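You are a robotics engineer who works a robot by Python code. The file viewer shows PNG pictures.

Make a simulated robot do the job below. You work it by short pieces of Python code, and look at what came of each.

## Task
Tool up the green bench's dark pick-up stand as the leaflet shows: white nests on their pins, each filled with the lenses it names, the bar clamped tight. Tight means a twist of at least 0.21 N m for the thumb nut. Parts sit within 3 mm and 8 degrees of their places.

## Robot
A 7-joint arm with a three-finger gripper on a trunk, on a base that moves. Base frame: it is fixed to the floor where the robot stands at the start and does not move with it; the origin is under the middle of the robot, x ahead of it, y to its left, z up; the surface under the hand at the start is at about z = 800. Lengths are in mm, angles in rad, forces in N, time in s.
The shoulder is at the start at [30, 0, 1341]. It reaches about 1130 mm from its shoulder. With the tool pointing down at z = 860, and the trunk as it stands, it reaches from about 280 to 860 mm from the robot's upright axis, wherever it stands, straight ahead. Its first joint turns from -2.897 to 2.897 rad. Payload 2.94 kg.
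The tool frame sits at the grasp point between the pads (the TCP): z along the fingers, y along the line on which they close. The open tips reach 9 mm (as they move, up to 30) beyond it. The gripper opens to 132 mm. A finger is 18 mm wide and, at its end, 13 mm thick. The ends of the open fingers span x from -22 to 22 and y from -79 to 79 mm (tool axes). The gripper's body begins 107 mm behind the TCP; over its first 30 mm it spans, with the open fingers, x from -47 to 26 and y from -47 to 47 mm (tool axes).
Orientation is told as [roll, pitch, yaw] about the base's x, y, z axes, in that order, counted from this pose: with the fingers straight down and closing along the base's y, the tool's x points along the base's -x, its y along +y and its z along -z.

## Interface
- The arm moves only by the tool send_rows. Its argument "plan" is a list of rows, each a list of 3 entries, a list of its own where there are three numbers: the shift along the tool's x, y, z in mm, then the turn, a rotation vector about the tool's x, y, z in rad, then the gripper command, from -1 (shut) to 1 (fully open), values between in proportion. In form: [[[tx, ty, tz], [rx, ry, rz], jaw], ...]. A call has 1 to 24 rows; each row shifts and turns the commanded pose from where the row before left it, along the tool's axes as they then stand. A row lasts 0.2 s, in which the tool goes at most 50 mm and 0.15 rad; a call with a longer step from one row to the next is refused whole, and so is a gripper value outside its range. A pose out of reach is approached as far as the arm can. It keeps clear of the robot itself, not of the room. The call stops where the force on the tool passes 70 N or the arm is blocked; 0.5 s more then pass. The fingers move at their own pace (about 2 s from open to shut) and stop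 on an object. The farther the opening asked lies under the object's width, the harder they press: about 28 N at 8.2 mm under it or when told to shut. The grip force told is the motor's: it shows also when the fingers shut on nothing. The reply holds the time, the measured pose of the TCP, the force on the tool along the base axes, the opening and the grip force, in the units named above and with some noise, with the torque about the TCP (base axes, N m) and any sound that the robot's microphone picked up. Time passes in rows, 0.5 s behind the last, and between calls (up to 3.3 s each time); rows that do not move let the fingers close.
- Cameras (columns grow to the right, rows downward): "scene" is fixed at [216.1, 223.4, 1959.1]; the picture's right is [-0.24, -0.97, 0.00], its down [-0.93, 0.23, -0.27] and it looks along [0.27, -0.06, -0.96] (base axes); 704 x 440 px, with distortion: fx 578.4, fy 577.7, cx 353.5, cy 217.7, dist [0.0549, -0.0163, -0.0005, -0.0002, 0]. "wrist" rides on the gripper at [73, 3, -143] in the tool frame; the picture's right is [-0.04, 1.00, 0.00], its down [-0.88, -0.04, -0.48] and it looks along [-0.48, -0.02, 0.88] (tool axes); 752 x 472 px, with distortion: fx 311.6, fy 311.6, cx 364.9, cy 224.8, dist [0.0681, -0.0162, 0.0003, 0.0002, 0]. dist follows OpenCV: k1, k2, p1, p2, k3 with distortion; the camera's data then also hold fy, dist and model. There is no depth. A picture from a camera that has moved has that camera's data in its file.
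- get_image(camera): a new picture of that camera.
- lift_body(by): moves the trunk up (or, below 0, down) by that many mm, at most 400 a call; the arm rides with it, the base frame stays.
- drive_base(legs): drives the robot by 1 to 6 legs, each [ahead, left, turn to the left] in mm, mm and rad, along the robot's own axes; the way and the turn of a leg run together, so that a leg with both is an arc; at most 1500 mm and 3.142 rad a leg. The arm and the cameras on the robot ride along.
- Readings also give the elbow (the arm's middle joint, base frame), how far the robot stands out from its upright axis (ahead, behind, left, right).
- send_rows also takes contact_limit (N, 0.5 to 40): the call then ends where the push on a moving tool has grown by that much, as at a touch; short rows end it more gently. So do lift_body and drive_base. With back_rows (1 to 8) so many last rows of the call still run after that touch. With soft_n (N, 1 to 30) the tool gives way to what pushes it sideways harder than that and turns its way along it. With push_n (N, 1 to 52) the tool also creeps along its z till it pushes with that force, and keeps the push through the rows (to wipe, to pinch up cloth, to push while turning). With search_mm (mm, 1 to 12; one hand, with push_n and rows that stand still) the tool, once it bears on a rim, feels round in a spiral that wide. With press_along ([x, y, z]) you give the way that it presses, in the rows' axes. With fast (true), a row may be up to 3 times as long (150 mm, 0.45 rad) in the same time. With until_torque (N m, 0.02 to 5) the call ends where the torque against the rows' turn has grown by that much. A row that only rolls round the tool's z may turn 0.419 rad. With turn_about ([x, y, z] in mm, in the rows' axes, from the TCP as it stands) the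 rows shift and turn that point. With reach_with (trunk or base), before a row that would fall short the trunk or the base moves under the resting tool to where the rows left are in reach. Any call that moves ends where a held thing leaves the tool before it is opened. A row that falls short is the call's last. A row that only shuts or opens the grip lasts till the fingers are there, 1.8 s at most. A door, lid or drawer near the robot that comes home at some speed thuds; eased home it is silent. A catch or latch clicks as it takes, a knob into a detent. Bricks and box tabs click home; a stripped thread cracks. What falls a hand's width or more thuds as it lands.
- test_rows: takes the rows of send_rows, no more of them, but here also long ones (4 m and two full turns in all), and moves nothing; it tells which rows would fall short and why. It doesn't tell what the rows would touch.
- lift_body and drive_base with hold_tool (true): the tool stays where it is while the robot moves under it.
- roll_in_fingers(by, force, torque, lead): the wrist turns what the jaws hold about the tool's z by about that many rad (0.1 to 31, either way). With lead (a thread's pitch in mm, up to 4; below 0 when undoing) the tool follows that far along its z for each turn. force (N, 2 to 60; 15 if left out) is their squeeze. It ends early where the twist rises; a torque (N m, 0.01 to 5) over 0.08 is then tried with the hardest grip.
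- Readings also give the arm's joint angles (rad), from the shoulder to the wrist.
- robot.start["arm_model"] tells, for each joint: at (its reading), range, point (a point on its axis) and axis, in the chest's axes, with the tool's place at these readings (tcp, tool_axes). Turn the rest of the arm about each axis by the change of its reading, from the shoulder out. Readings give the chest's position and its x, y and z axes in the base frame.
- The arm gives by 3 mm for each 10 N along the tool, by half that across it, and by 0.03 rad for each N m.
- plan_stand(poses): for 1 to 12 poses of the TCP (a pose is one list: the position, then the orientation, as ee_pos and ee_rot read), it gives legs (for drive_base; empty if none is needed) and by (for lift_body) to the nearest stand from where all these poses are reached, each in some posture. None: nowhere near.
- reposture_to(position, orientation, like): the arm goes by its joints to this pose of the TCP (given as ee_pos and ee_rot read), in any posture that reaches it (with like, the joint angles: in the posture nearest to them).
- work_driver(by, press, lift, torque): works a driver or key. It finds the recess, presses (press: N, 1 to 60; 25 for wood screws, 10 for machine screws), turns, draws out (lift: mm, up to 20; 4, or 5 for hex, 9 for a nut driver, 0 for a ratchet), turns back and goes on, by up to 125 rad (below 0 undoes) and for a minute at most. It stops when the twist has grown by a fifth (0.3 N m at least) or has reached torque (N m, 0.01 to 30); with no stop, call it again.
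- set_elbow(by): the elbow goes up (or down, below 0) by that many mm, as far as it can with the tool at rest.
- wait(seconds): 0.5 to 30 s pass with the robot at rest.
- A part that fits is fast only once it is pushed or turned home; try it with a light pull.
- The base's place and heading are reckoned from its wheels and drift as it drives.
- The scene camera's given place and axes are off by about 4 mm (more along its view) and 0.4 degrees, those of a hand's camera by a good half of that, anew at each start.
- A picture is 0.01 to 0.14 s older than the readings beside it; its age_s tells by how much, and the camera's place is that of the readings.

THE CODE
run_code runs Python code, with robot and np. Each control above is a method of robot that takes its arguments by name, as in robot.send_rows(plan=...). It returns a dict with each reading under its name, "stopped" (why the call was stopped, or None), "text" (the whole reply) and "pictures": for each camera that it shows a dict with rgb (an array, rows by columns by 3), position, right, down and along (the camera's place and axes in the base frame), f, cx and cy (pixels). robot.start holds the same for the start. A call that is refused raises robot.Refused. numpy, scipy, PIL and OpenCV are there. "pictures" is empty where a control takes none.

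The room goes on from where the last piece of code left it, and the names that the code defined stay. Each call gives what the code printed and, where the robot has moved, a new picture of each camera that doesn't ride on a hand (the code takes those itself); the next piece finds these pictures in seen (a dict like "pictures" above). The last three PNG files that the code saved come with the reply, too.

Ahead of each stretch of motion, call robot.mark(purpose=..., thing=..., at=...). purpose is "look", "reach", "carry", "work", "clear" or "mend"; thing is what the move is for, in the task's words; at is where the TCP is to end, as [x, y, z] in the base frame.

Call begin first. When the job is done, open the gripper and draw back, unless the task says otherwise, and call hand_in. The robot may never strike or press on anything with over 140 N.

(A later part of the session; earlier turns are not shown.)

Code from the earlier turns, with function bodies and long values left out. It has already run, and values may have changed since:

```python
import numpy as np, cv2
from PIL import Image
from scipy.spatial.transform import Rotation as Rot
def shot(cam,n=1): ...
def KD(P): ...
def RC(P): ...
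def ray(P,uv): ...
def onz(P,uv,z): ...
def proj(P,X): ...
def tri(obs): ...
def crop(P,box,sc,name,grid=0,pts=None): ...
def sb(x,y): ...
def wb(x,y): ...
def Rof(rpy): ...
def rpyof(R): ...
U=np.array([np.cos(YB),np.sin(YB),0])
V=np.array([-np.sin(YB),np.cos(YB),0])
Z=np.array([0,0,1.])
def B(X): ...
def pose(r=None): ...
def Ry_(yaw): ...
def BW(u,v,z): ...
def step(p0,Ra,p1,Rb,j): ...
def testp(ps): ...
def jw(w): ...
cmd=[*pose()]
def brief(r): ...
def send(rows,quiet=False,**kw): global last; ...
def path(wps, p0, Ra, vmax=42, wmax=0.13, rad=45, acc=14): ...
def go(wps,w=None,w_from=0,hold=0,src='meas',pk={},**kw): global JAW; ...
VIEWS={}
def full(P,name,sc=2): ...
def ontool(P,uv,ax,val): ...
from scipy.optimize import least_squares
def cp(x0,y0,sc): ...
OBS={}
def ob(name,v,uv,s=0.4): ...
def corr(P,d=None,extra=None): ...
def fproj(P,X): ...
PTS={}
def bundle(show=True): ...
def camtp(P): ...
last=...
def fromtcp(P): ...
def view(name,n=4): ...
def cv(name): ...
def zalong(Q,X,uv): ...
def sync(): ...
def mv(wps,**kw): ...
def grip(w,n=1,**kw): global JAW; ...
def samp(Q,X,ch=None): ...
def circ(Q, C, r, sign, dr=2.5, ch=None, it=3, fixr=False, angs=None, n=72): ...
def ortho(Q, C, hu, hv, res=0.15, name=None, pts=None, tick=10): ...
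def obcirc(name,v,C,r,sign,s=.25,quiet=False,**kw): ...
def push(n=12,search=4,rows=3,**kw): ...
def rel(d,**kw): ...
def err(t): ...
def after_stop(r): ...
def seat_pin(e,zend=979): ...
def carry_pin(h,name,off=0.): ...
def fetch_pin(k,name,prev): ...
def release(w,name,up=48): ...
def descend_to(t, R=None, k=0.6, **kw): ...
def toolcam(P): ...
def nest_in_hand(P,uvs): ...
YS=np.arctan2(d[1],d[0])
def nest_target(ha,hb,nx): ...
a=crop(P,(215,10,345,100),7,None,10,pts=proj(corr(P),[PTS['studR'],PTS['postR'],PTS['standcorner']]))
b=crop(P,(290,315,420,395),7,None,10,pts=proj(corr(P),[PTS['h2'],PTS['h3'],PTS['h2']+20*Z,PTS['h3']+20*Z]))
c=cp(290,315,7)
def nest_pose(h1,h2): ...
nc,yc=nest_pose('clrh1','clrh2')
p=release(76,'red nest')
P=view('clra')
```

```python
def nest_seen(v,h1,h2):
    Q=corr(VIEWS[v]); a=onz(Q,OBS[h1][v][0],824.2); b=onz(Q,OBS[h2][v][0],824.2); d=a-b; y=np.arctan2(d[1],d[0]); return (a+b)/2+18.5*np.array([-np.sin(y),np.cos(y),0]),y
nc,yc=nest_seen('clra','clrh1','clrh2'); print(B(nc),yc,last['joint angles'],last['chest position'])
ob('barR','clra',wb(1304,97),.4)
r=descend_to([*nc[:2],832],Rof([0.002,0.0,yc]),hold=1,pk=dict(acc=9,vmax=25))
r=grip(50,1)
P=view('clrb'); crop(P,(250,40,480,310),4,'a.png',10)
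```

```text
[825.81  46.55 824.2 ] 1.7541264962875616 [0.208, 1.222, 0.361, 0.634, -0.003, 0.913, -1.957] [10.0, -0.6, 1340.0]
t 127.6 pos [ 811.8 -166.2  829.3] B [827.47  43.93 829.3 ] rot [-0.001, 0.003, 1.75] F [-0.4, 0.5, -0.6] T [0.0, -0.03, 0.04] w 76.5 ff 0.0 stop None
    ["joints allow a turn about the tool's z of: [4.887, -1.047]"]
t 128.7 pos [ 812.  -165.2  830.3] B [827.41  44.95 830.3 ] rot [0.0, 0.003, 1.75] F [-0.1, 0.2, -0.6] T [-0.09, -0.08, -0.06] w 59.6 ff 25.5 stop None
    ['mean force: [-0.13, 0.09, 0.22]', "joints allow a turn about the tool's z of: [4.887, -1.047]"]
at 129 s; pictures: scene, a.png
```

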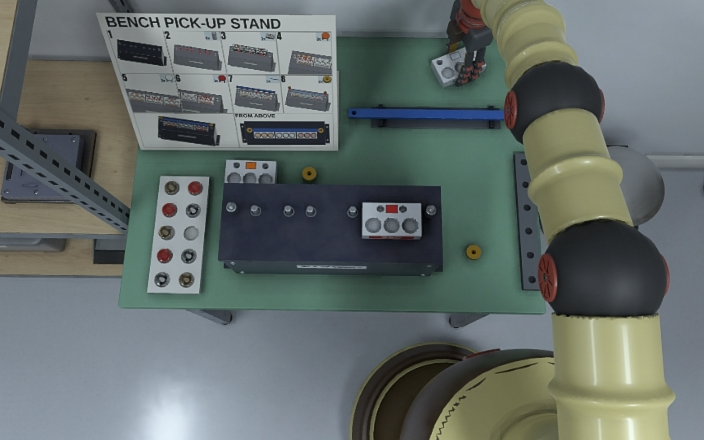

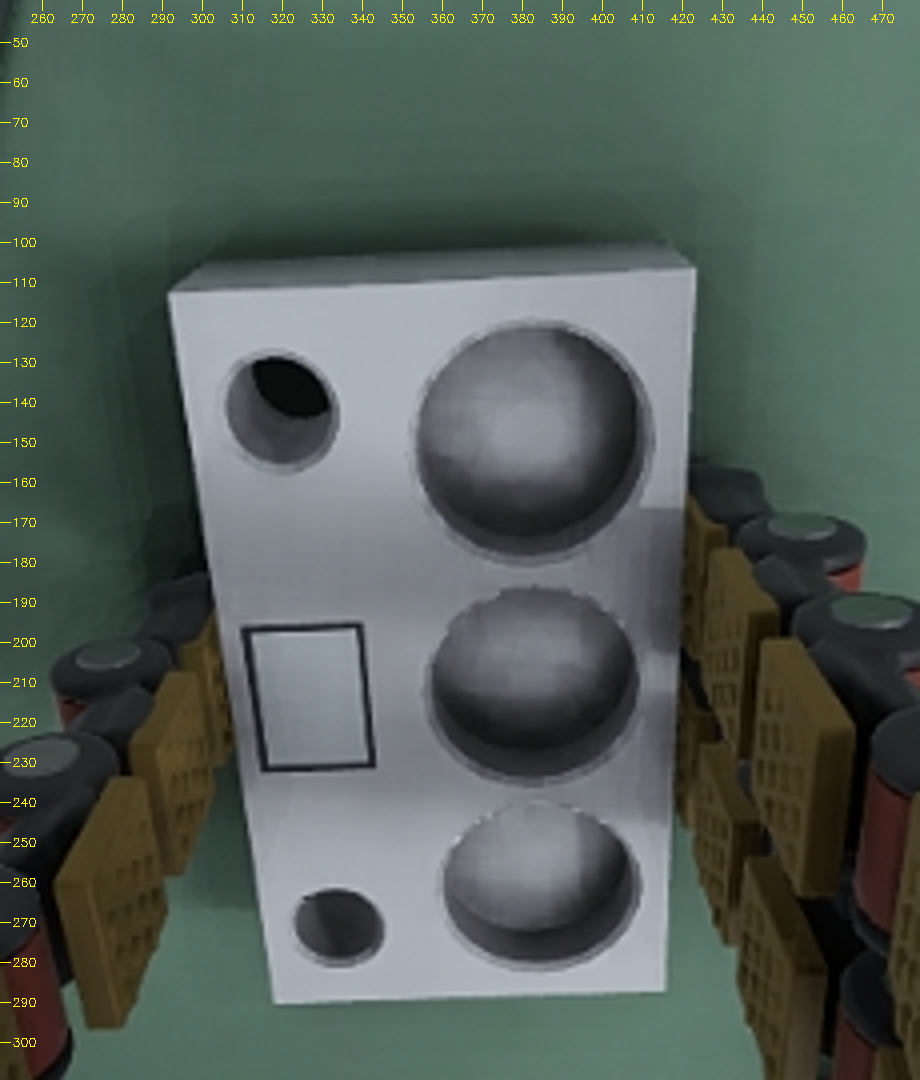

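```python
c=cp(250,40,4); nx=nest_in_hand(VIEWS['clrb'],[c(169,294),c(697,268),c(665,991),c(274,1003)])
zs=pose()[0][2]+149.2
OFF=0.8*U+0.8*V
t,R=nest_target('h3','h4',nx); t=t+OFF; print(B(t))
robot.mark(purpose='carry',thing='clear nest',at=[*t[:2],zs])
p=cmd[0].copy()
r=mv([(p+[0,0,70],None),(BW(600,200,1040),Rof([0.002,0.003,1.45])),(t*[1,1,0]+[0,0,1045],R),([*t[:2],zs+30],None)],hold=2,pk=dict(acc=10,rad=50))
P=view('clrc'); full(P,'a.png'); print('err',B(err([*t[:2],zs+30])))
Q=corr(P)
PTS['rp3']=(PTS['h5']+PTS['h6'])/2-30*U-32.3*V+23.3*Z;PTS['rp2']=PTS['rp3']+32.3*V;PTS['rp1']=PTS['rp3']+64.6*V
for k in('rp1','rp2'):
    print(B(PTS[k]));obcirc(k,'clrc',PTS[k],14,1,dr=2.5)
```

```text
nest in tool [-0.78 -0.28  7.08] [-0.0016, -0.0029, -0.0007] res 0.56
[427.01 308.45 950.  ]
t 133.8 pos [ 491.9  192.1 1008.3] B [ 427.54  309.96 1008.3 ] rot [0.002, 0.009, 1.321] F [0.6, -0.2, -0.8] T [-0.03, 0.03, 0.02] w 59.6 ff 24.9 stop None
    ['mean force: [0.13, -0.11, -1.9]', "joints allow a turn about the tool's z of: [3.84, -2.094]"]
err [-0.53 -1.51  1.2 ]
[415.48 232.86 973.3 ]
rp1 clrc [415.63 234.18 973.3 ] 13.91 61
[415.48 200.56 973.3 ]
rp2 clrc [415.34 201.26 973.3 ] 11.94 32
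at 134 s; pictures: scene, a.png
```

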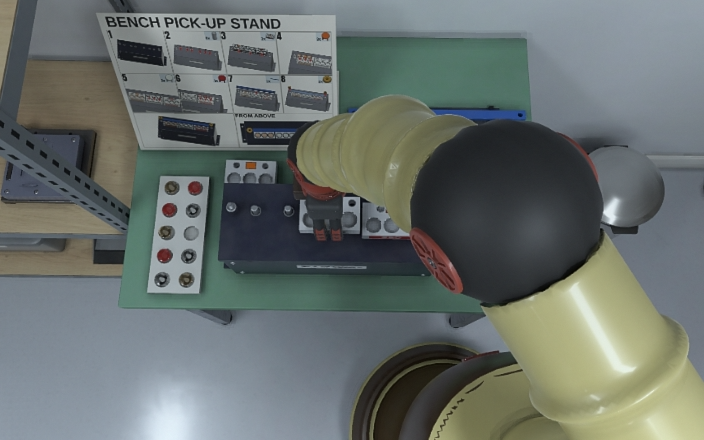

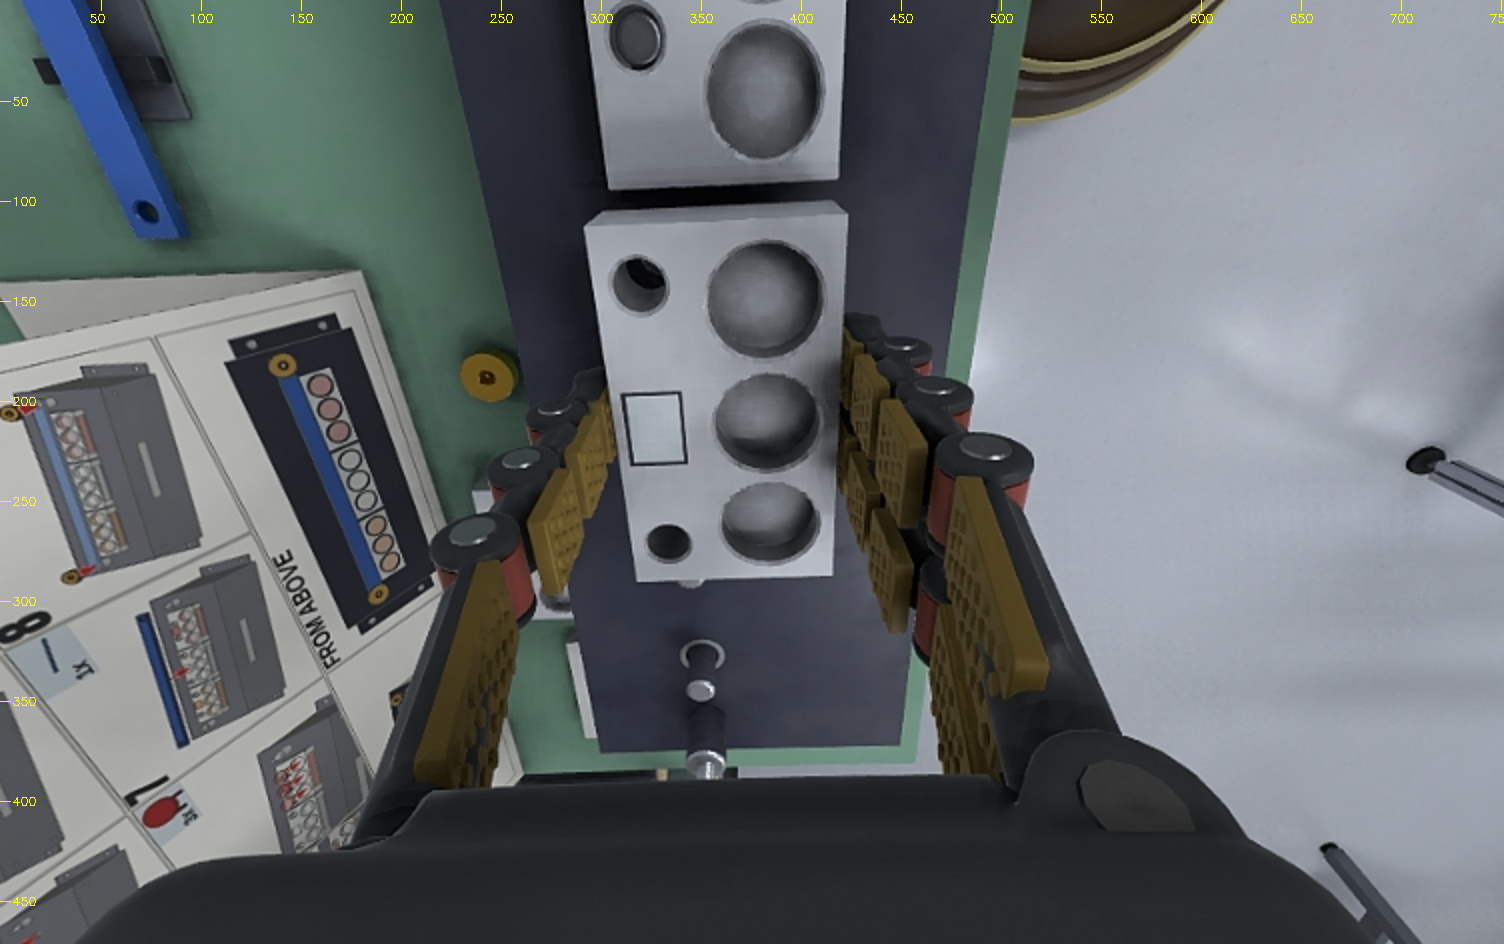

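```python
del OBS['rp2']; ob('nutL','clrc',wb(488,377),.4); ob('barL','clrc',wb(146,211),.4)
r=rel(-0.2*U-0.9*V-5*Z,hold=1)
r=push(10,0,rows=9,soft_n=2)
P=view('clrd'); crop(P,(200,0,500,320),3,'a.png',10)
```

```text
t 134.4 pos [ 490.4  188.7 1003.5] B [ 426.95  306.29 1003.5 ] rot [0.0, 0.009, 1.321] F [-0.4, 0.4, -1.0] T [0.0, 0.01, 0.03] w 59.6 ff 26.0 stop None
    ["joints allow a turn about the tool's z of: [3.84, -2.094]"]
t 136.4 pos [490.4 189.8 980.1] B [426.67 307.36 980.1 ] rot [0.001, 0.006, 1.323] F [-1.1, 0.3, 8.4] T [-0.08, -0.02, -0.07] w 59.6 ff 25.2 stop None
    ['mean force: [-0.03, 1.45, 0.33]', "joints allow a turn about the tool's z of: [3.84, -2.094]"]
at 136 s; pictures: scene, a.png
```

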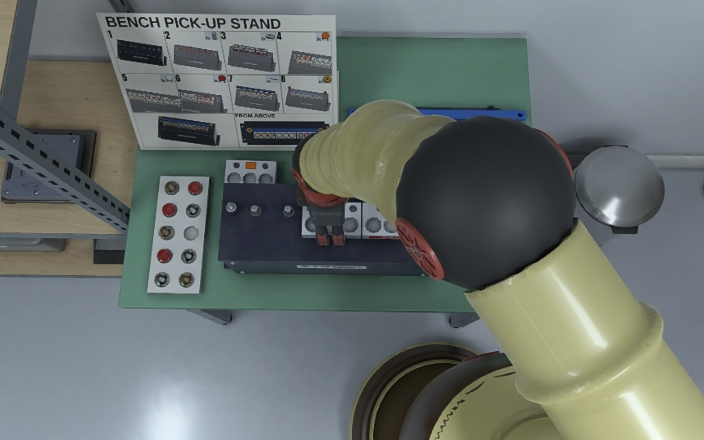

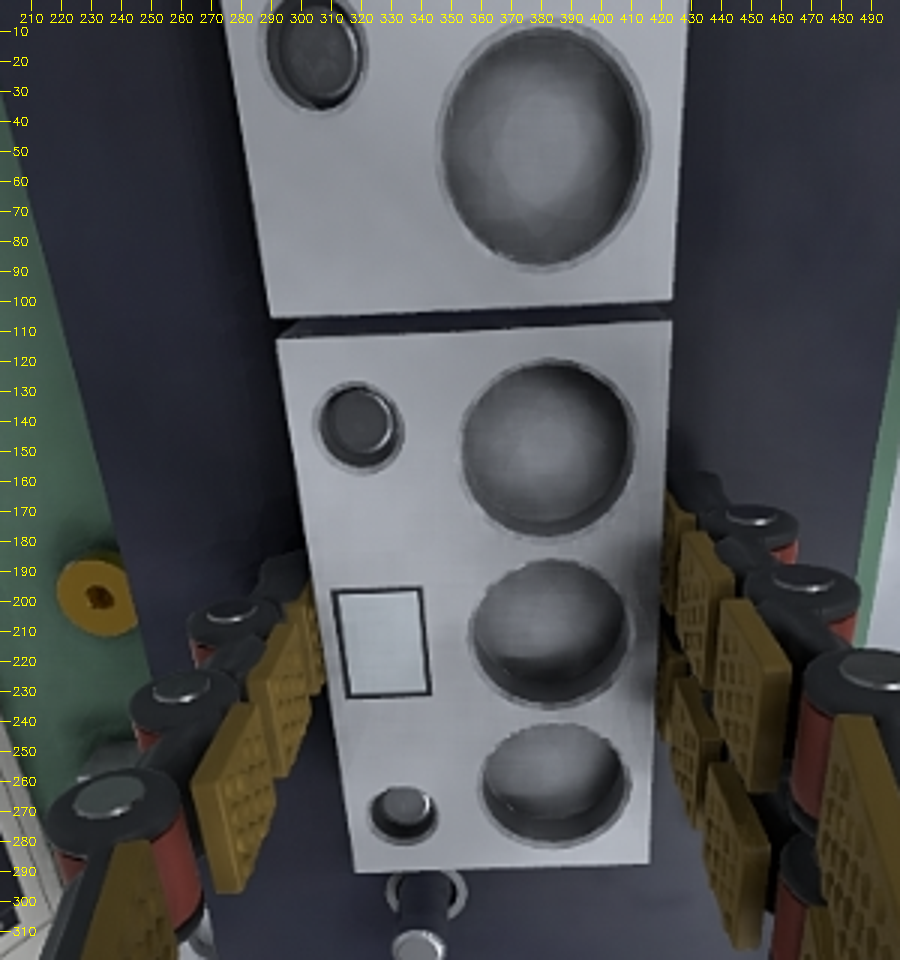

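```python
nc,yc=nest_pose('ambh1','ambh2'); print(B(nc),yc, B(PTS['standBL']))
p=release(74,'clear nest')
robot.mark(purpose='reach',thing='amber nest',at=[*nc[:2],832])
t=nc+1.5*U
r=mv([(p+[0,0,50],None),(BW(540,440,1035),Rof([0.002,0.0,YS])),([*t[:2],1010],None),([*t[:2],915],None)],hold=2,pk=dict(acc=10,rad=40))
P=view('amba'); full(P,'a.png')
for k,r0 in(('ambh1',6.5),('ambh2',6.5)): obcirc(k,'amba',[*PTS[k][:2],824.2],r0,1,dr=2.5,s=.3)
```

```text
[560.22 484.99 824.08] 1.3072518929195454 [496.47 508.38 950.  ]
t 141.5 pos [665.4 328.8 912.3] B [560.95 486.   912.3 ] rot [0.0, -0.001, 1.316] F [-0.6, 0.3, -0.1] T [-0.01, 0.0, 0.04] w 73.8 ff 0.2 stop None
    ['mean force: [0.16, -0.03, -0.24]', "joints allow a turn about the tool's z of: [3.84, -2.094]"]
ambh1 amba [580.3  516.89 824.2 ] 7.01 61
ambh2 amba [579.16 456.95 824.2 ] 6.78 51
at 142 s; pictures: scene, a.png
```

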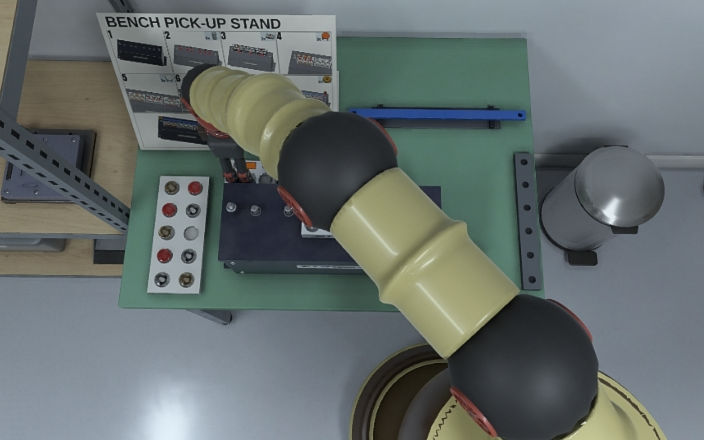

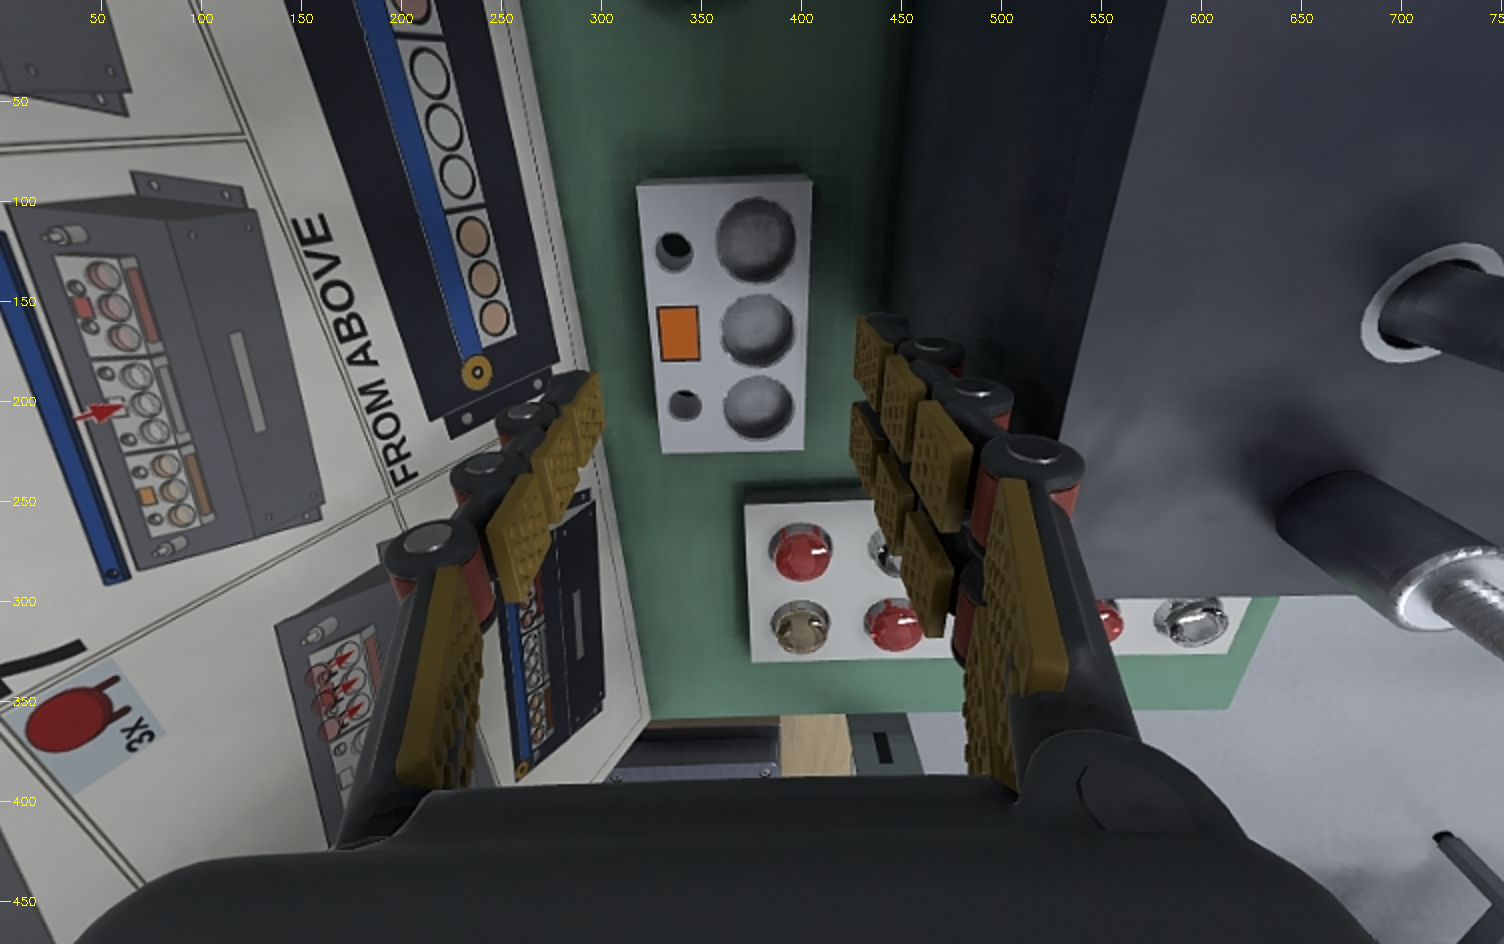

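```python
nc,yc=nest_seen('amba','ambh1','ambh2'); print(B(nc),yc)
for k,p in {'ambc2':(637,185),'ambc1':(662,453),'amblab':(679,333),'trayc2':(744,505),'trayc1':(751,661)}.items(): ob(k,'amba',wb(*p),.45)
r=descend_to([*(nc+0.5*U)[:2],832],Rof([0.002,0.001,yc+0.005]),hold=1,pk=dict(acc=9,vmax=25),contact_limit=12)
if not r['stopped']:
    r=grip(50,1)
P=view('ambb'); crop(P,(250,40,480,310),4,'a.png',10); crop(VIEWS['amba'],(360,235,640,345),5,'b.png',10); full(P,'c.png')
```

```text
[561.23 487.27 824.2 ] 1.2968450534282323
t 145.3 pos [667.5 328.9 831.3] B [562.96 486.63 831.3 ] rot [0.003, 0.005, 1.3] F [0.6, 0.4, 0.2] T [-0.01, 0.02, 0.0] w 73.8 ff 0.1 stop None
    ["joints allow a turn about the tool's z of: [3.84, -2.094]"]
t 146.6 pos [666.9 327.8 832.1] B [562.66 485.41 832.1 ] rot [0.005, -0.001, 1.298] F [-0.6, 1.0, 1.0] T [0.1, -0.07, 0.02] w 59.6 ff 27.9 stop None
    ['mean force: [-0.24, -0.01, 0.27]', "joints allow a turn about the tool's z of: [3.84, -2.094]"]
at 147 s; pictures: scene, a.png, b.png, c.png
```

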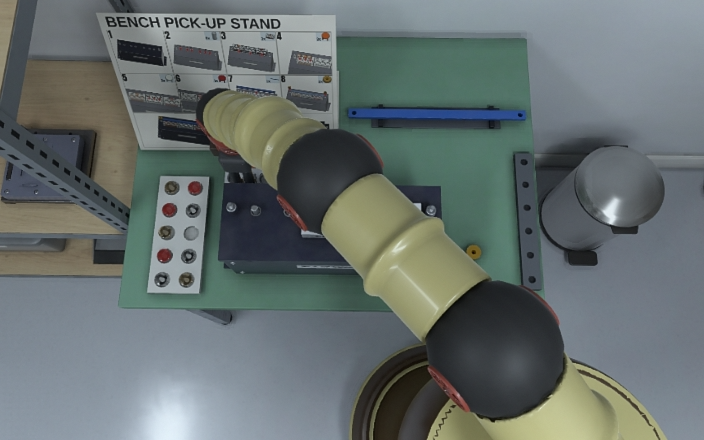

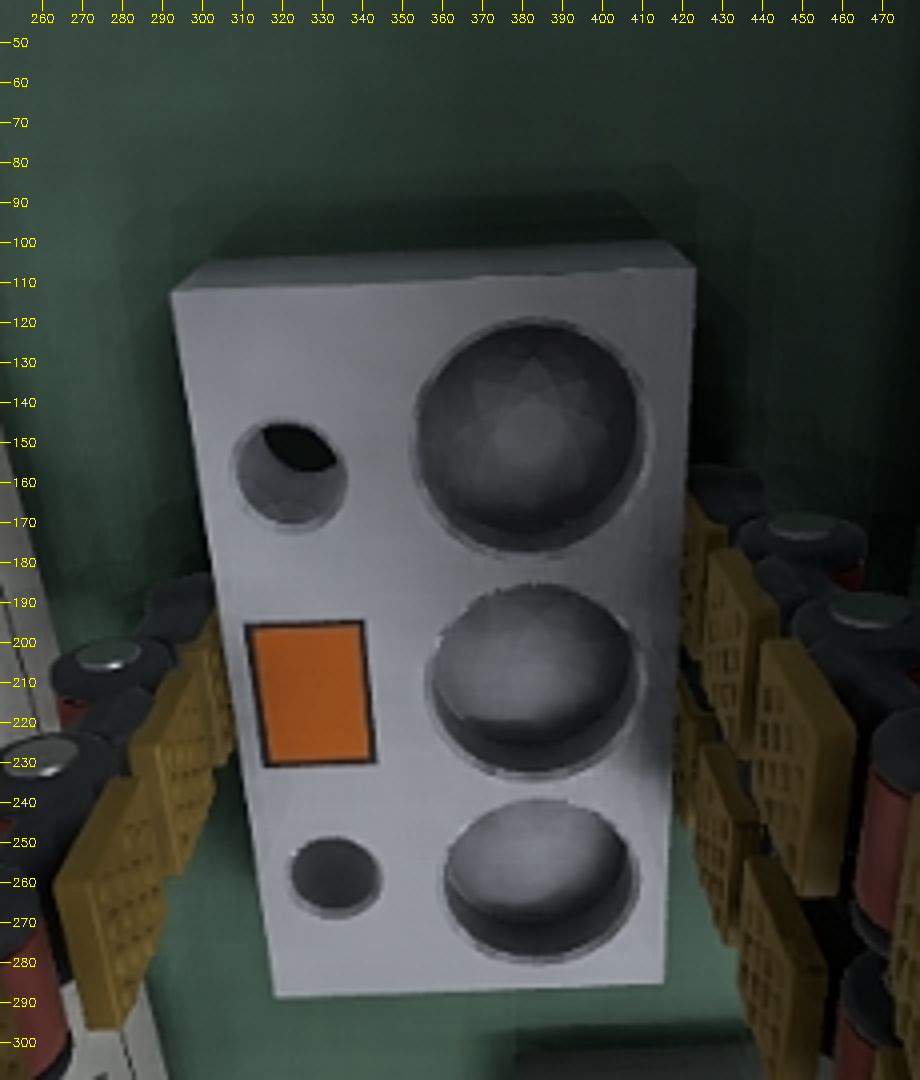

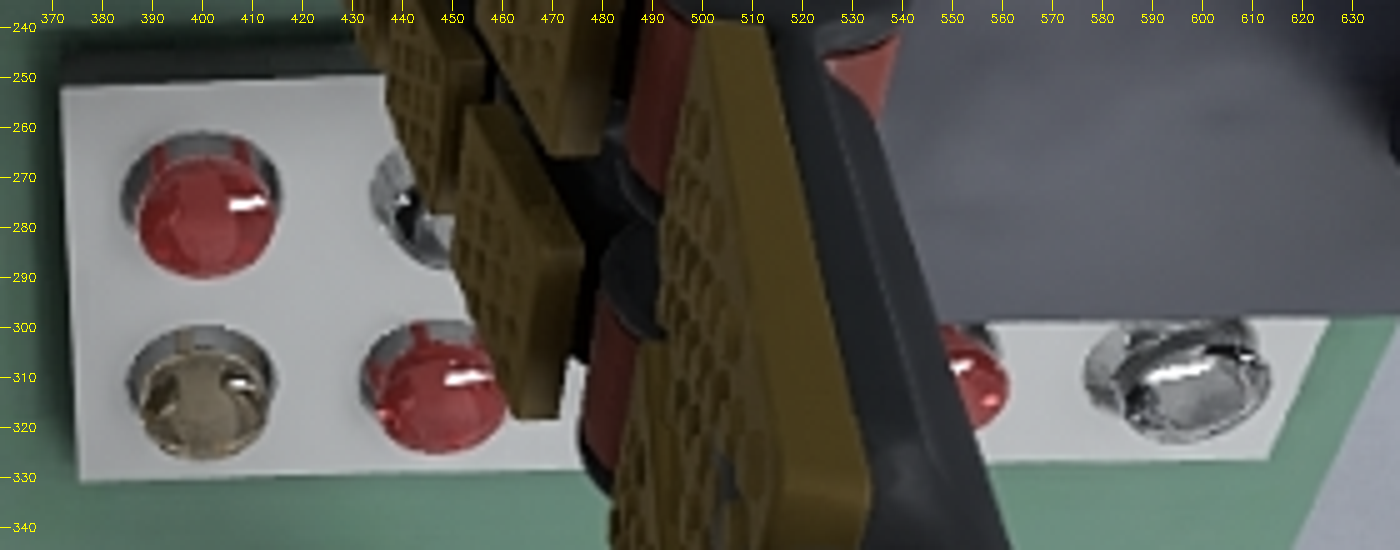

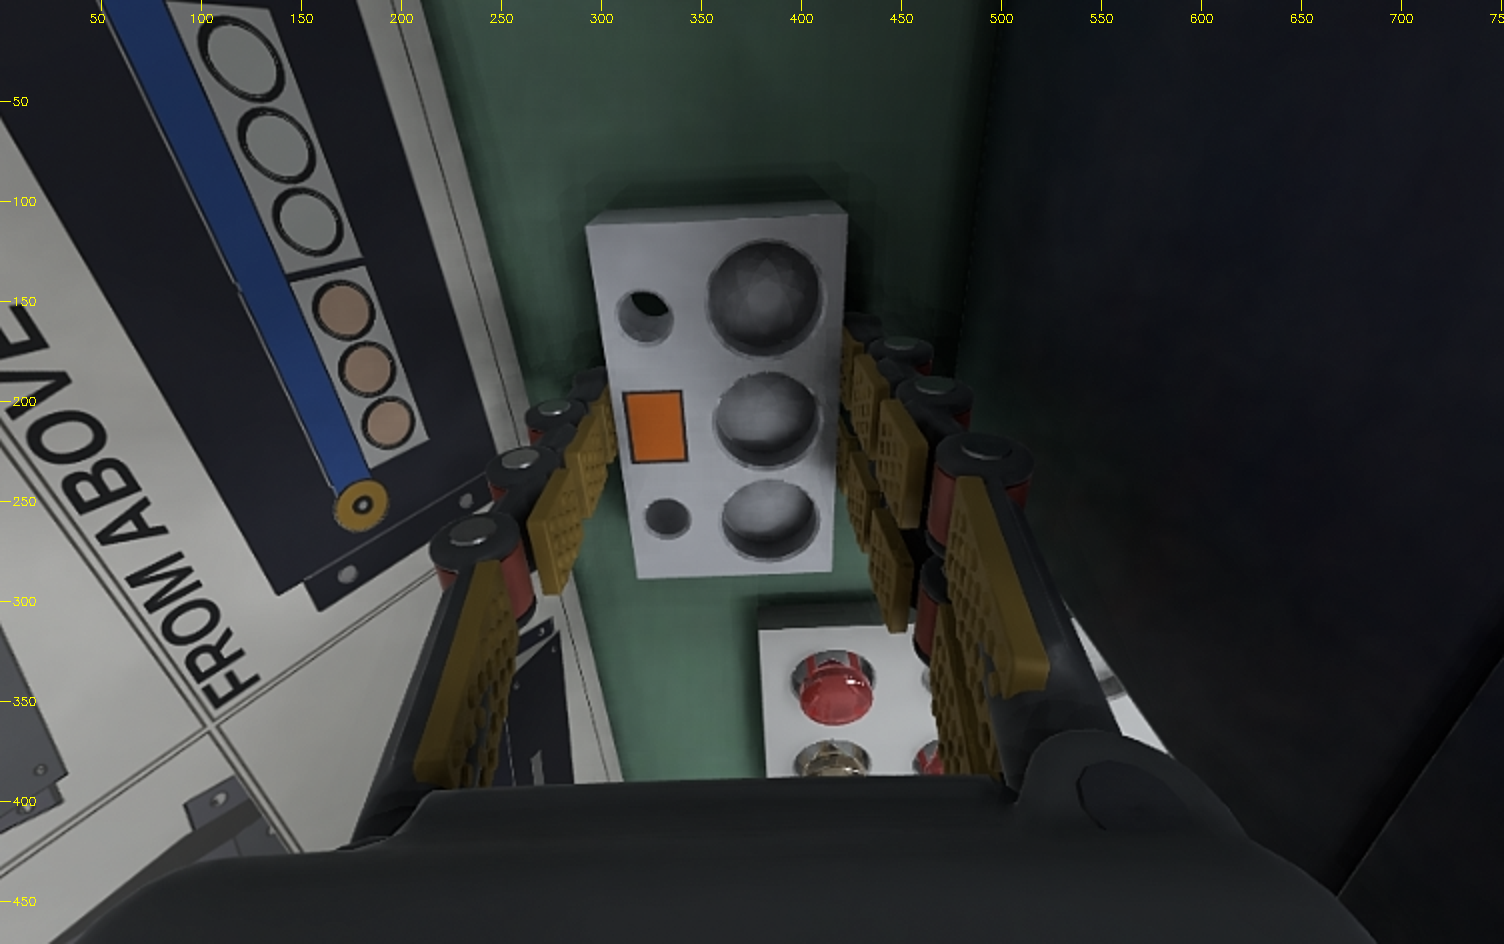

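```python
c=cp(250,40,4); nx=nest_in_hand(VIEWS['ambb'],[c(171,294),c(696,268),c(664,983),c(275,997)])
zs=pose()[0][2]+149.2
OFF=0.5*U+0.5*V
t,R=nest_target('h1','h2',nx); t=t+OFF; print(B(t))
robot.mark(purpose='carry',thing='amber nest',at=[*t[:2],zs])
p=cmd[0].copy()
r=mv([(p+[0,0,150]+3*U,None),(p+[0,0,212]-10*V,R),(t*[1,1,0]+[0,0,1045],R),([*t[:2],zs+30],None)],hold=2,pk=dict(acc=10,rad=35))
P=view('ambc'); full(P,'a.png'); print('err',B(err([*t[:2],zs+30])))
for nm,(a,b) in {'c':('h3','h4'),'a':('h1','h2')}.items():
    for i in range(3): PTS['%sp%d'%(nm,i+1)]=(PTS[a]+PTS[b])/2-30*U+(1-i)*32.3*V+23.3*Z
print(B(PTS['cp1']),B(circ(corr(P),PTS['cp1'],14,1)[0]))
```

```text
nest in tool [-0.92 -0.24  8.47] [0.0029, 0.0035, -0.0006] res 0.76
[426.21 415.95 949.99]
t 149.9 pos [ 516.7  295.9 1010.1] B [ 425.36  416.66 1010.1 ] rot [0.004, -0.001, 1.314] F [-0.1, -0.1, -2.3] T [0.0, -0.05, 0.01] w 59.6 ff 27.9 stop None
    ['mean force: [0.16, 0.0, -1.97]', "joints allow a turn about the tool's z of: [3.665, -2.094]"]
err [ 0.85 -0.71  1.2 ]
[414.99 340.82 973.3 ] [416.31 341.64 973.3 ]
at 150 s; pictures: scene, a.png
```

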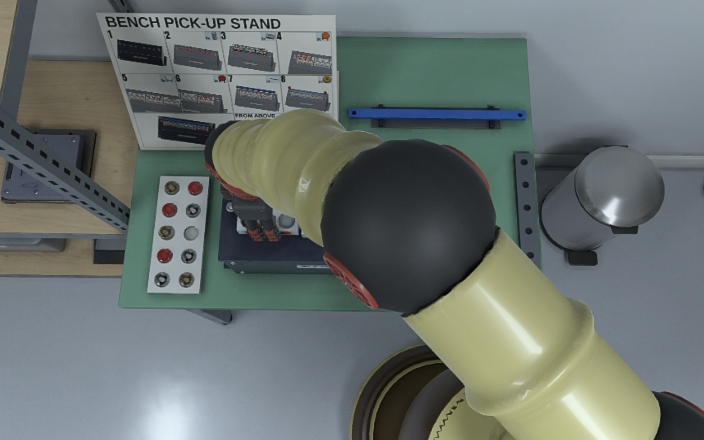

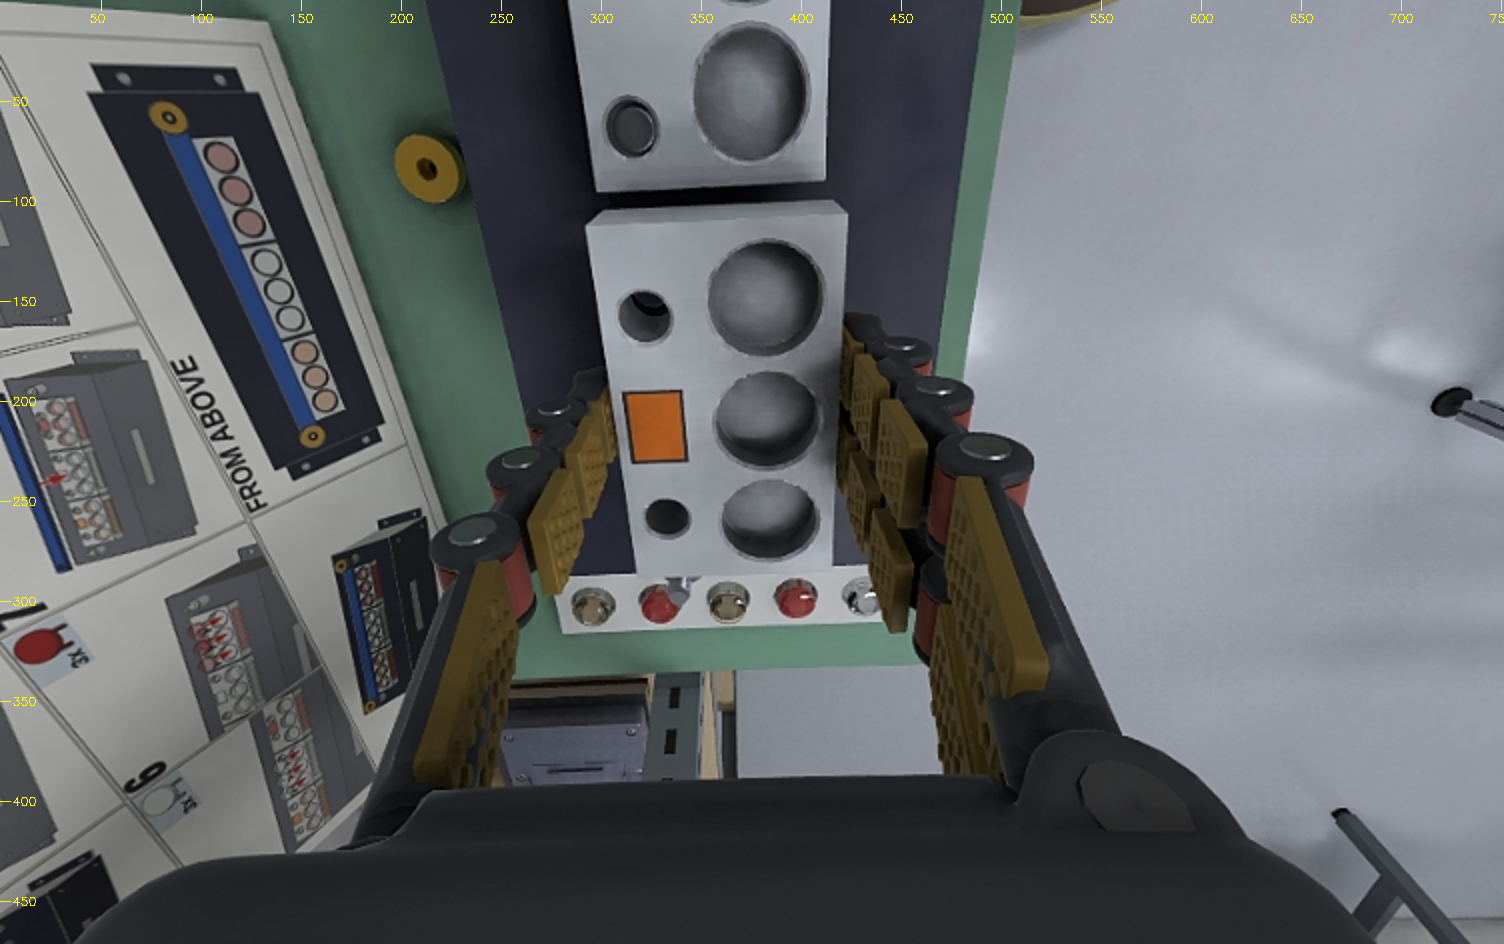

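```python
ob('nutL','ambc',wb(427,168),.4); ob('trayc1','ambc',wb(562,634),.5)
r=mv([(cmd[0]+1.3*U-0.2*V-5*Z,Rot.from_rotvec([0,0,.004]).as_matrix()@cmd[1])],hold=1)
r=push(10,0,rows=9,soft_n=2)
P=view('ambd'); crop(P,(200,0,500,350),3,'a.png',10)
```

```text
t 150.6 pos [ 518.4  295.  1004.9] B [ 427.23  416.22 1004.9 ] rot [0.004, -0.001, 1.314] F [0.5, -0.4, -1.7] T [0.0, 0.02, 0.01] w 59.6 ff 27.6 stop None
    ["joints allow a turn about the tool's z of: [3.665, -2.094]"]
t 152.5 pos [517.9 296.8 981.5] B [426.29 417.83 981.5 ] rot [0.004, -0.001, 1.314] F [-1.4, -1.3, 7.1] T [0.13, -0.17, -0.09] w 59.6 ff 27.8 stop None
    ['mean force: [-0.32, -0.23, 0.77]', "joints allow a turn about the tool's z of: [3.665, -2.094]"]
at 153 s; pictures: scene, a.png
```

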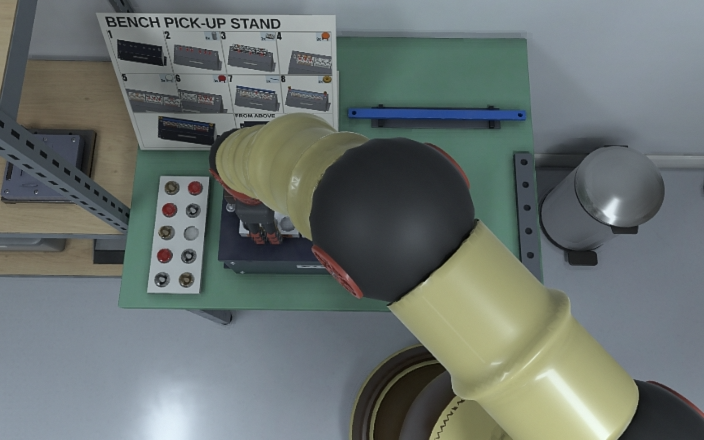

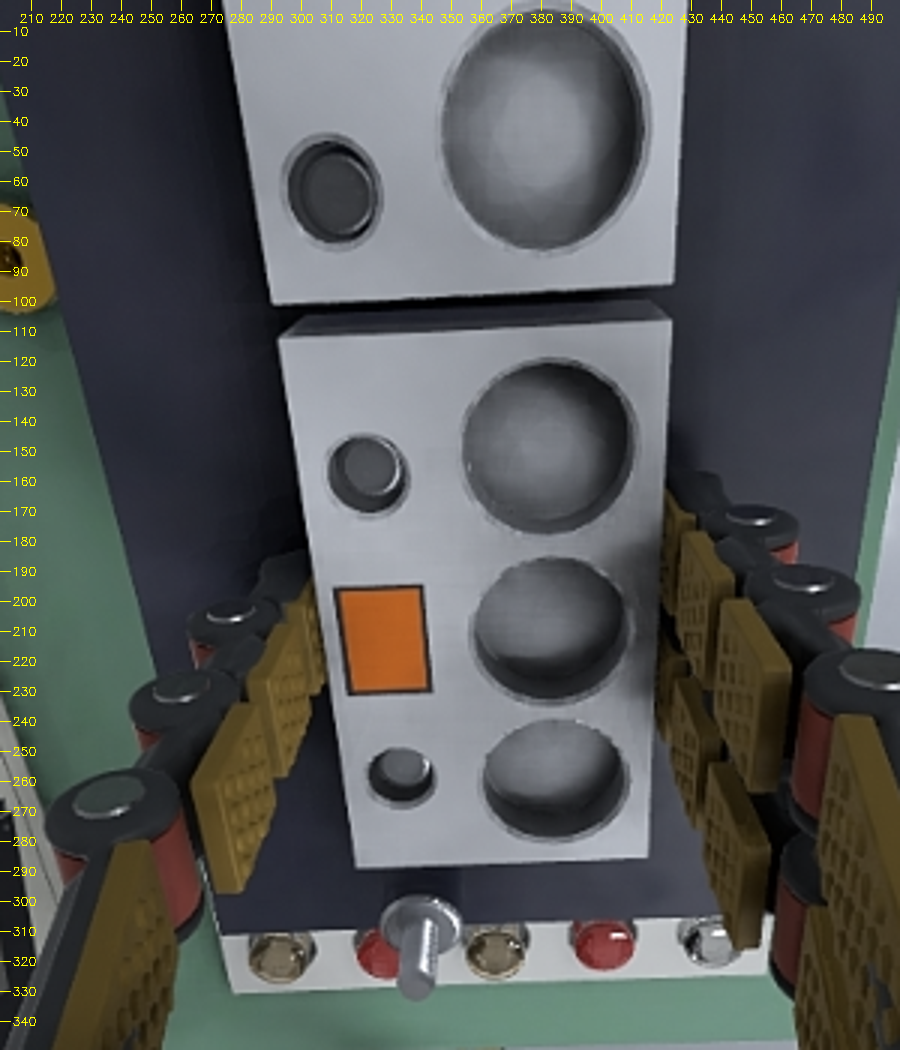

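```python
ob('trayc2','ambb',wb(758,630),.5); ob('studL','ambd',cp(200,0,3)(415,985),.4); ob('postL','ambd',cp(200,0,3)(421,924),.6); ob('postL','h1a',wb(851,352),.6); ob('postL','s0',cp(215,150,8)(129,456),.5);ob('postR','s0',cp(385,135,8)(369,1200-600),.5)
bundle(['tray','stud','post','nut','h1','h6','bar'])
zt=PTS['trayc1'][2]
c=cp(140,165,8)
TP={'a1':(257,184),'r1':(442,186),'r2':(238,361),'c1':(426,364),'a2':(218,543),'e':(410,546),'r3':(200,727),'c2':(390,729),'c3':(177,917),'a3':(372,919)}
for k,p in TP.items(): TP[k]=onz(cv('s0'),c(*p),zt); print(k,B(TP[k]))
C=BW(440,622,zt)
ims=[ortho(cv(v),C,125,55,.25) for v in('s0','h1a','amba')]
Image.fromarray(np.hstack(ims)).save('a.png')
crop(VIEWS['ambb'],(380,310,460,390),10,'b.png',10)
```

```text
scene [ 3.68 -0.95 -1.  ] [-5.83  2.88 -3.76] wrist [ 1.45 -1.16 -0.86] [-2.68 -2.19 -0.46] sd [0.29 1.03 1.89] [1.12 0.79 0.76] tipz 6.6
amba rms 0.28 worst trayc1 0.35 [ 0.3 -0.4 -0.2  0.3  0.5 -0.1]
ambb rms 0.10 worst trayc2 0.1 [ 0.1  0.1 -0.  -0.1  0.1 -0. ]
ambc rms 0.61 worst trayc1 0.85 [ 0.4 -0.   0.3  0.4  1.3 -0.4]
ambd rms 0.14 worst postL 0.17 [ 0. -0.  0.  0.  0. -0.]
clra rms 0.08 worst barR 0.12 [-0.4 -0.9  0.1  0.7 -0.8  0.1]
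clrc rms 0.28 worst nutL 0.37 [-0.3  0.2  0.  -0.4 -0.4 -0.3]
h1a rms 0.31 worst clrlab 0.66 [-0.5 -0.1  0.2 -0.6 -0.9  0.3]
h1b rms 0.04 worst h2 0.06 [ 0.1 -0.  -0.1  0.1 -0.   0. ]
h1e rms 0.06 worst h3 0.08 [-0.6  0.4 -0.1 -0.5 -0.8 -0.1]
h2a rms 0.04 worst h5 0.06 [-0.1  0.3 -0.2 -0.4 -0.4 -0.2]
h3a rms 0.11 worst h6 0.14 [ 0.1 -0.2 -0.3  0.2 -0.3  0. ]
h4a rms 0.12 worst h6 0.16 [ 0.6 -0.3  0.3  0.3  0.8  0.2]
h5a rms 0.09 worst h6 0.09 [ 0.4  0.5  0.1 -0.5  0.5 -0. ]
h6a rms 0.10 worst postR 0.12 [-0.2 -0.2 -0.   0.2 -0.2  0. ]
p1a rms 0.31 worst redc3 0.55 [ 0.1 -0.3  0.1  0.5 -0.6  0.1]
p1b rms 0.32 worst redc2 0.68 [-0.  -0.1 -0.6  0.5  0.4  0.1]
p2a rms 0.03 worst pin2 0.03 [-0.1 -0.2 -0.   0.2 -0.1 -0. ]
reda rms 0.33 worst redc2 0.79 [-0.1  0.4  0.2 -0.3 -0.8 -0.2]
redc rms 0.14 worst h3 0.23 [ 0.3 -0.   0.2  0.1  0.2  0.5]
s0 rms 0.30 worst standFL 0.9 
w0 rms 0.28 worst standcorner 1.25 [ 0.2  0.5 -0.2 -1.1  1.7 -0. ]
nutR [398.91 -77.56 814.24] B [405.58  25.57 814.24] sd [0.58 0.63 2.89]
nutL [641.01 209.33 814.93] B [567.49 364.25 814.93] sd [0.44 0.45 2.26]
h6 [476.54  63.   950.2 ] B [445.24 181.16 950.2 ] sd [0.28 0.31 2.15]
barR [ 662.17 -257.55  822.8 ] B [705.72 -82.2  822.8 ] sd [0.46 0.42 2.2 ]
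barL [750.94  86.12 822.01] B [704.94 272.74 822.01] sd [0.56 0.43 2.23]
h1 [542.45 320.45 950.2 ] B [444.08 446.92 950.2 ] sd [0.31 0.32 2.15]
studL [552.6  359.29 989.07] B [444.11 487.06 989.07] sd [0.56 0.54 2.38]
trayc2 [683.27 414.56 811.51] B [556.62 573.5  811.51] sd [0.51 0.71 2.37]
trayc1 [708.58 512.8  811.51] B [556.32 674.95 811.51] sd [0.69 0.91 2.37]
studR [464.23  14.59 990.35] B [445.54 131.21 990.35] sd [0.33 0.32 2.21]
postR [464.32  14.54 973.47] B [445.63 131.19 973.47] sd [0.33 0.32 2.26]
postL [552.85 359.59 971.85] B [444.27 487.4  971.85] sd [0.6  0.54 2.49]
a1 [530.22 647.6  811.51]
r1 [530.73 599.98 811.51]
r2 [482.26 647.56 811.51]
c1 [482.45 599.67 811.51]
a2 [434.   647.59 811.51]
e [434.15 599.21 811.51]
r3 [386.29 647.   811.51]
c2 [386.63 599.68 811.51]
c3 [338.12 647.42 811.51]
a3 [338.41 599.43 811.51]
at 153 s; pictures: a.png, b.png
```

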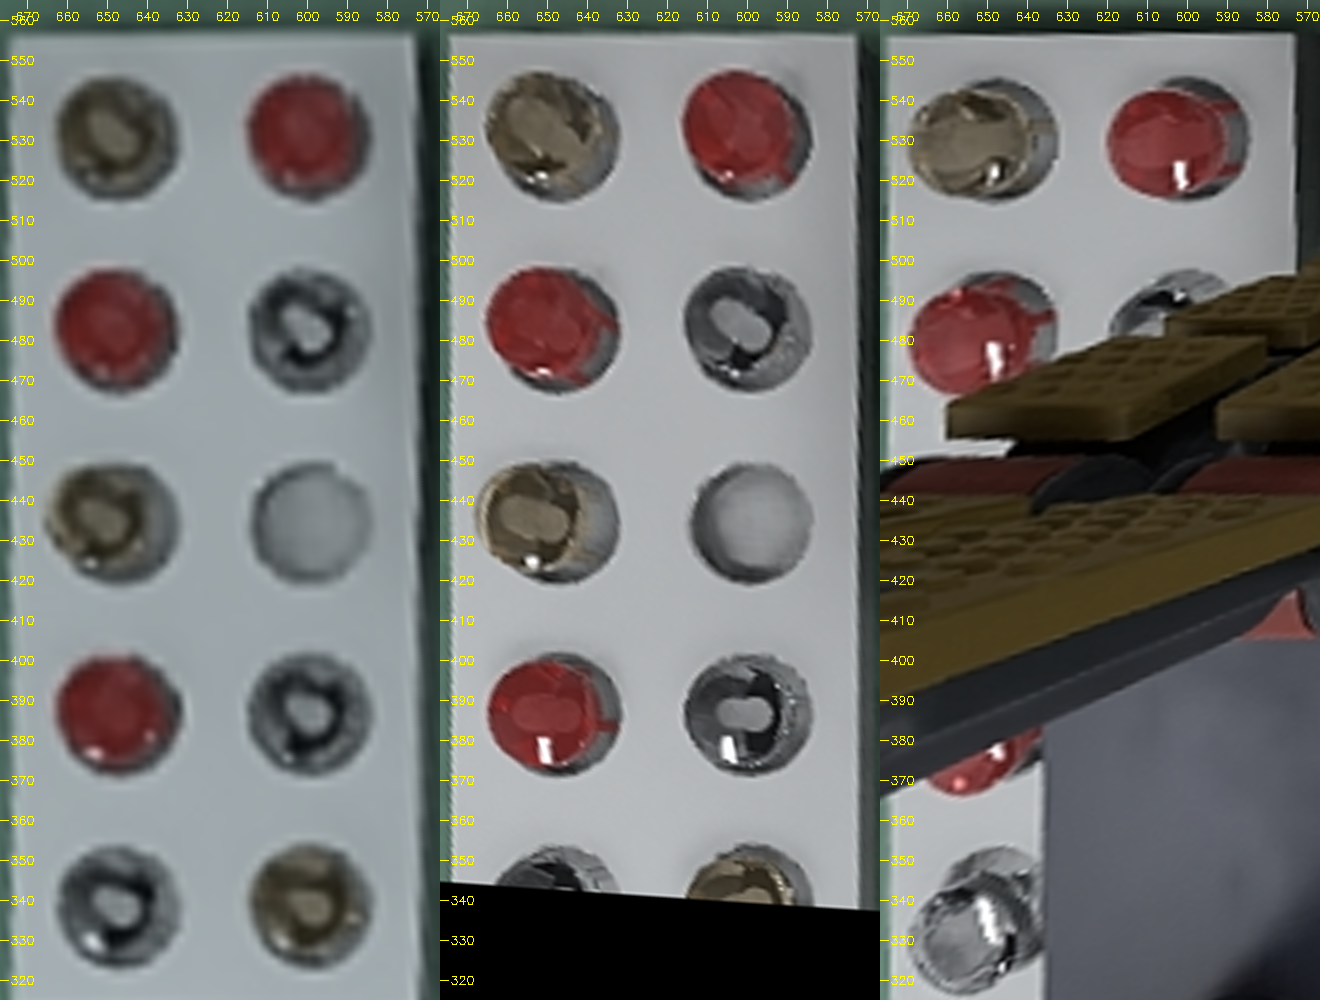

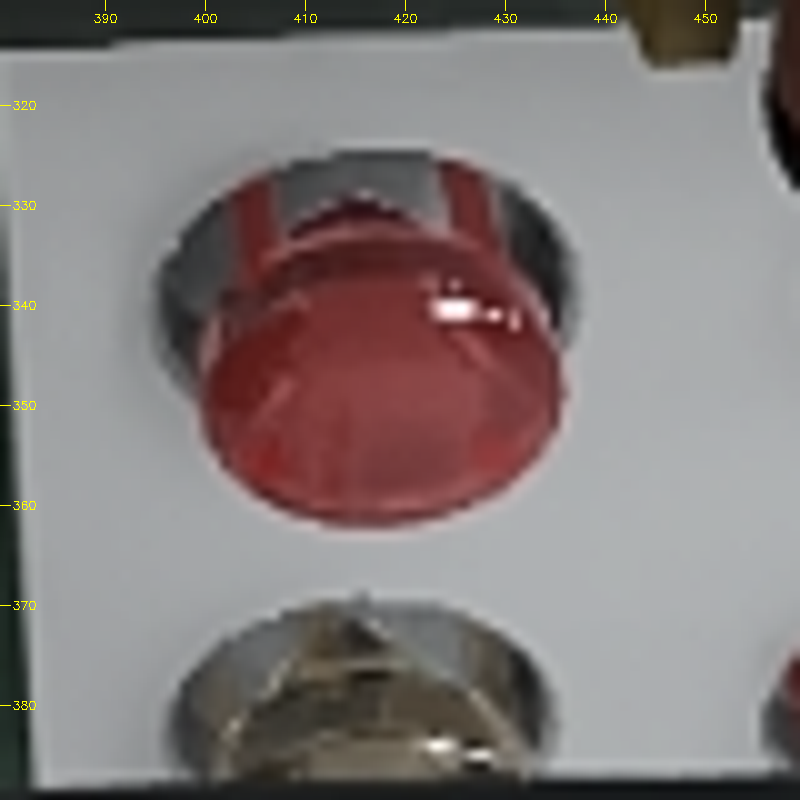

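```python
Qa,Qb,Qh=cv('amba'),cv('ambb'),cv('h1a')
def ring(C,r,n=36):
    a=np.linspace(0,2*np.pi,n,endpoint=False); return np.array(C)+r*(np.outer(np.cos(a),U)+np.outer(np.sin(a),V))
def fit_sil(obs,x0):
    # fit a level circle (centre, radius) to outline pixels from several views
    def f(x): return np.concatenate([[np.linalg.norm((onz(Q,uv,x[2])-x[:3])[:2])-x[3] for uv in uvs] for Q,uvs in obs])
    o=least_squares(f,x0); return o.x,np.abs(o.fun).max()
cb=cp(380,310,10); ca=cp(360,235,5); ch=cp(460,0,6)
x,e=fit_sil([(Qb,[cb(*p) for p in[(200,400),(235,470),(300,512),(380,527),(470,505),(535,458),(566,395)]]),(Qa,[ca(*p) for p in[(138,220),(155,258),(200,278),(250,260),(276,215)]]),(Qh,[ch(*p) for p in[(275,1170),(255,1215),(200,1240),(150,1220),(260,1130)]])],[*TP['r1'][:2],820,12.5])
print('rim top edge',B(x[:3]),x[3],e)
print('rim lower edge',zalong(Qb,x[:3]-x[3]*V,cb(375,233)),'upper',zalong(Qb,x[:3]-x[3]*V,cb(378,272)))
# tray pocket depth (empty pocket, far wall) and nest pocket depth
E=TP['e']; o,d=ray(Qh,ch(345,620)); print('tray pocket', onz(Qh,ch(368,640),811.5), zalong(Qh,onz(Qh,ch(366,640),811.5),ch(333,640)))
Q=cv('redb'); c=cp(250,40,4)
for a,b in[((533,762),(533,739)),((538,949),(538,922)),((528,540),(528,523))]:
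    A=onz(Q,c(*a),824.1); print('nest pocket',A[2]-zalong(Q,A,c(*b))[2])
crop(VIEWS['ambd'],(265,290,460,335),8,'a.png',10); crop(VIEWS['ambc'],(265,280,460,325),8,'b.png',10)
crop(VIEWS['amba'],(0,320,100,410),8,'c.png',10)
```

```text
rim top edge [530.06 599.82 819.9 ] 13.016019547978239 0.5125149210285898
rim lower edge [661.3  434.09 816.82] upper [661.62 434.06 820.19]
tray pocket [571.56 485.72 811.5 ] [572.81 484.45 799.81]
nest pocket 6.667782604946069
nest pocket 6.6946379154187525
nest pocket 6.502932878946467
at 153 s; pictures: a.png, b.png, c.png
```

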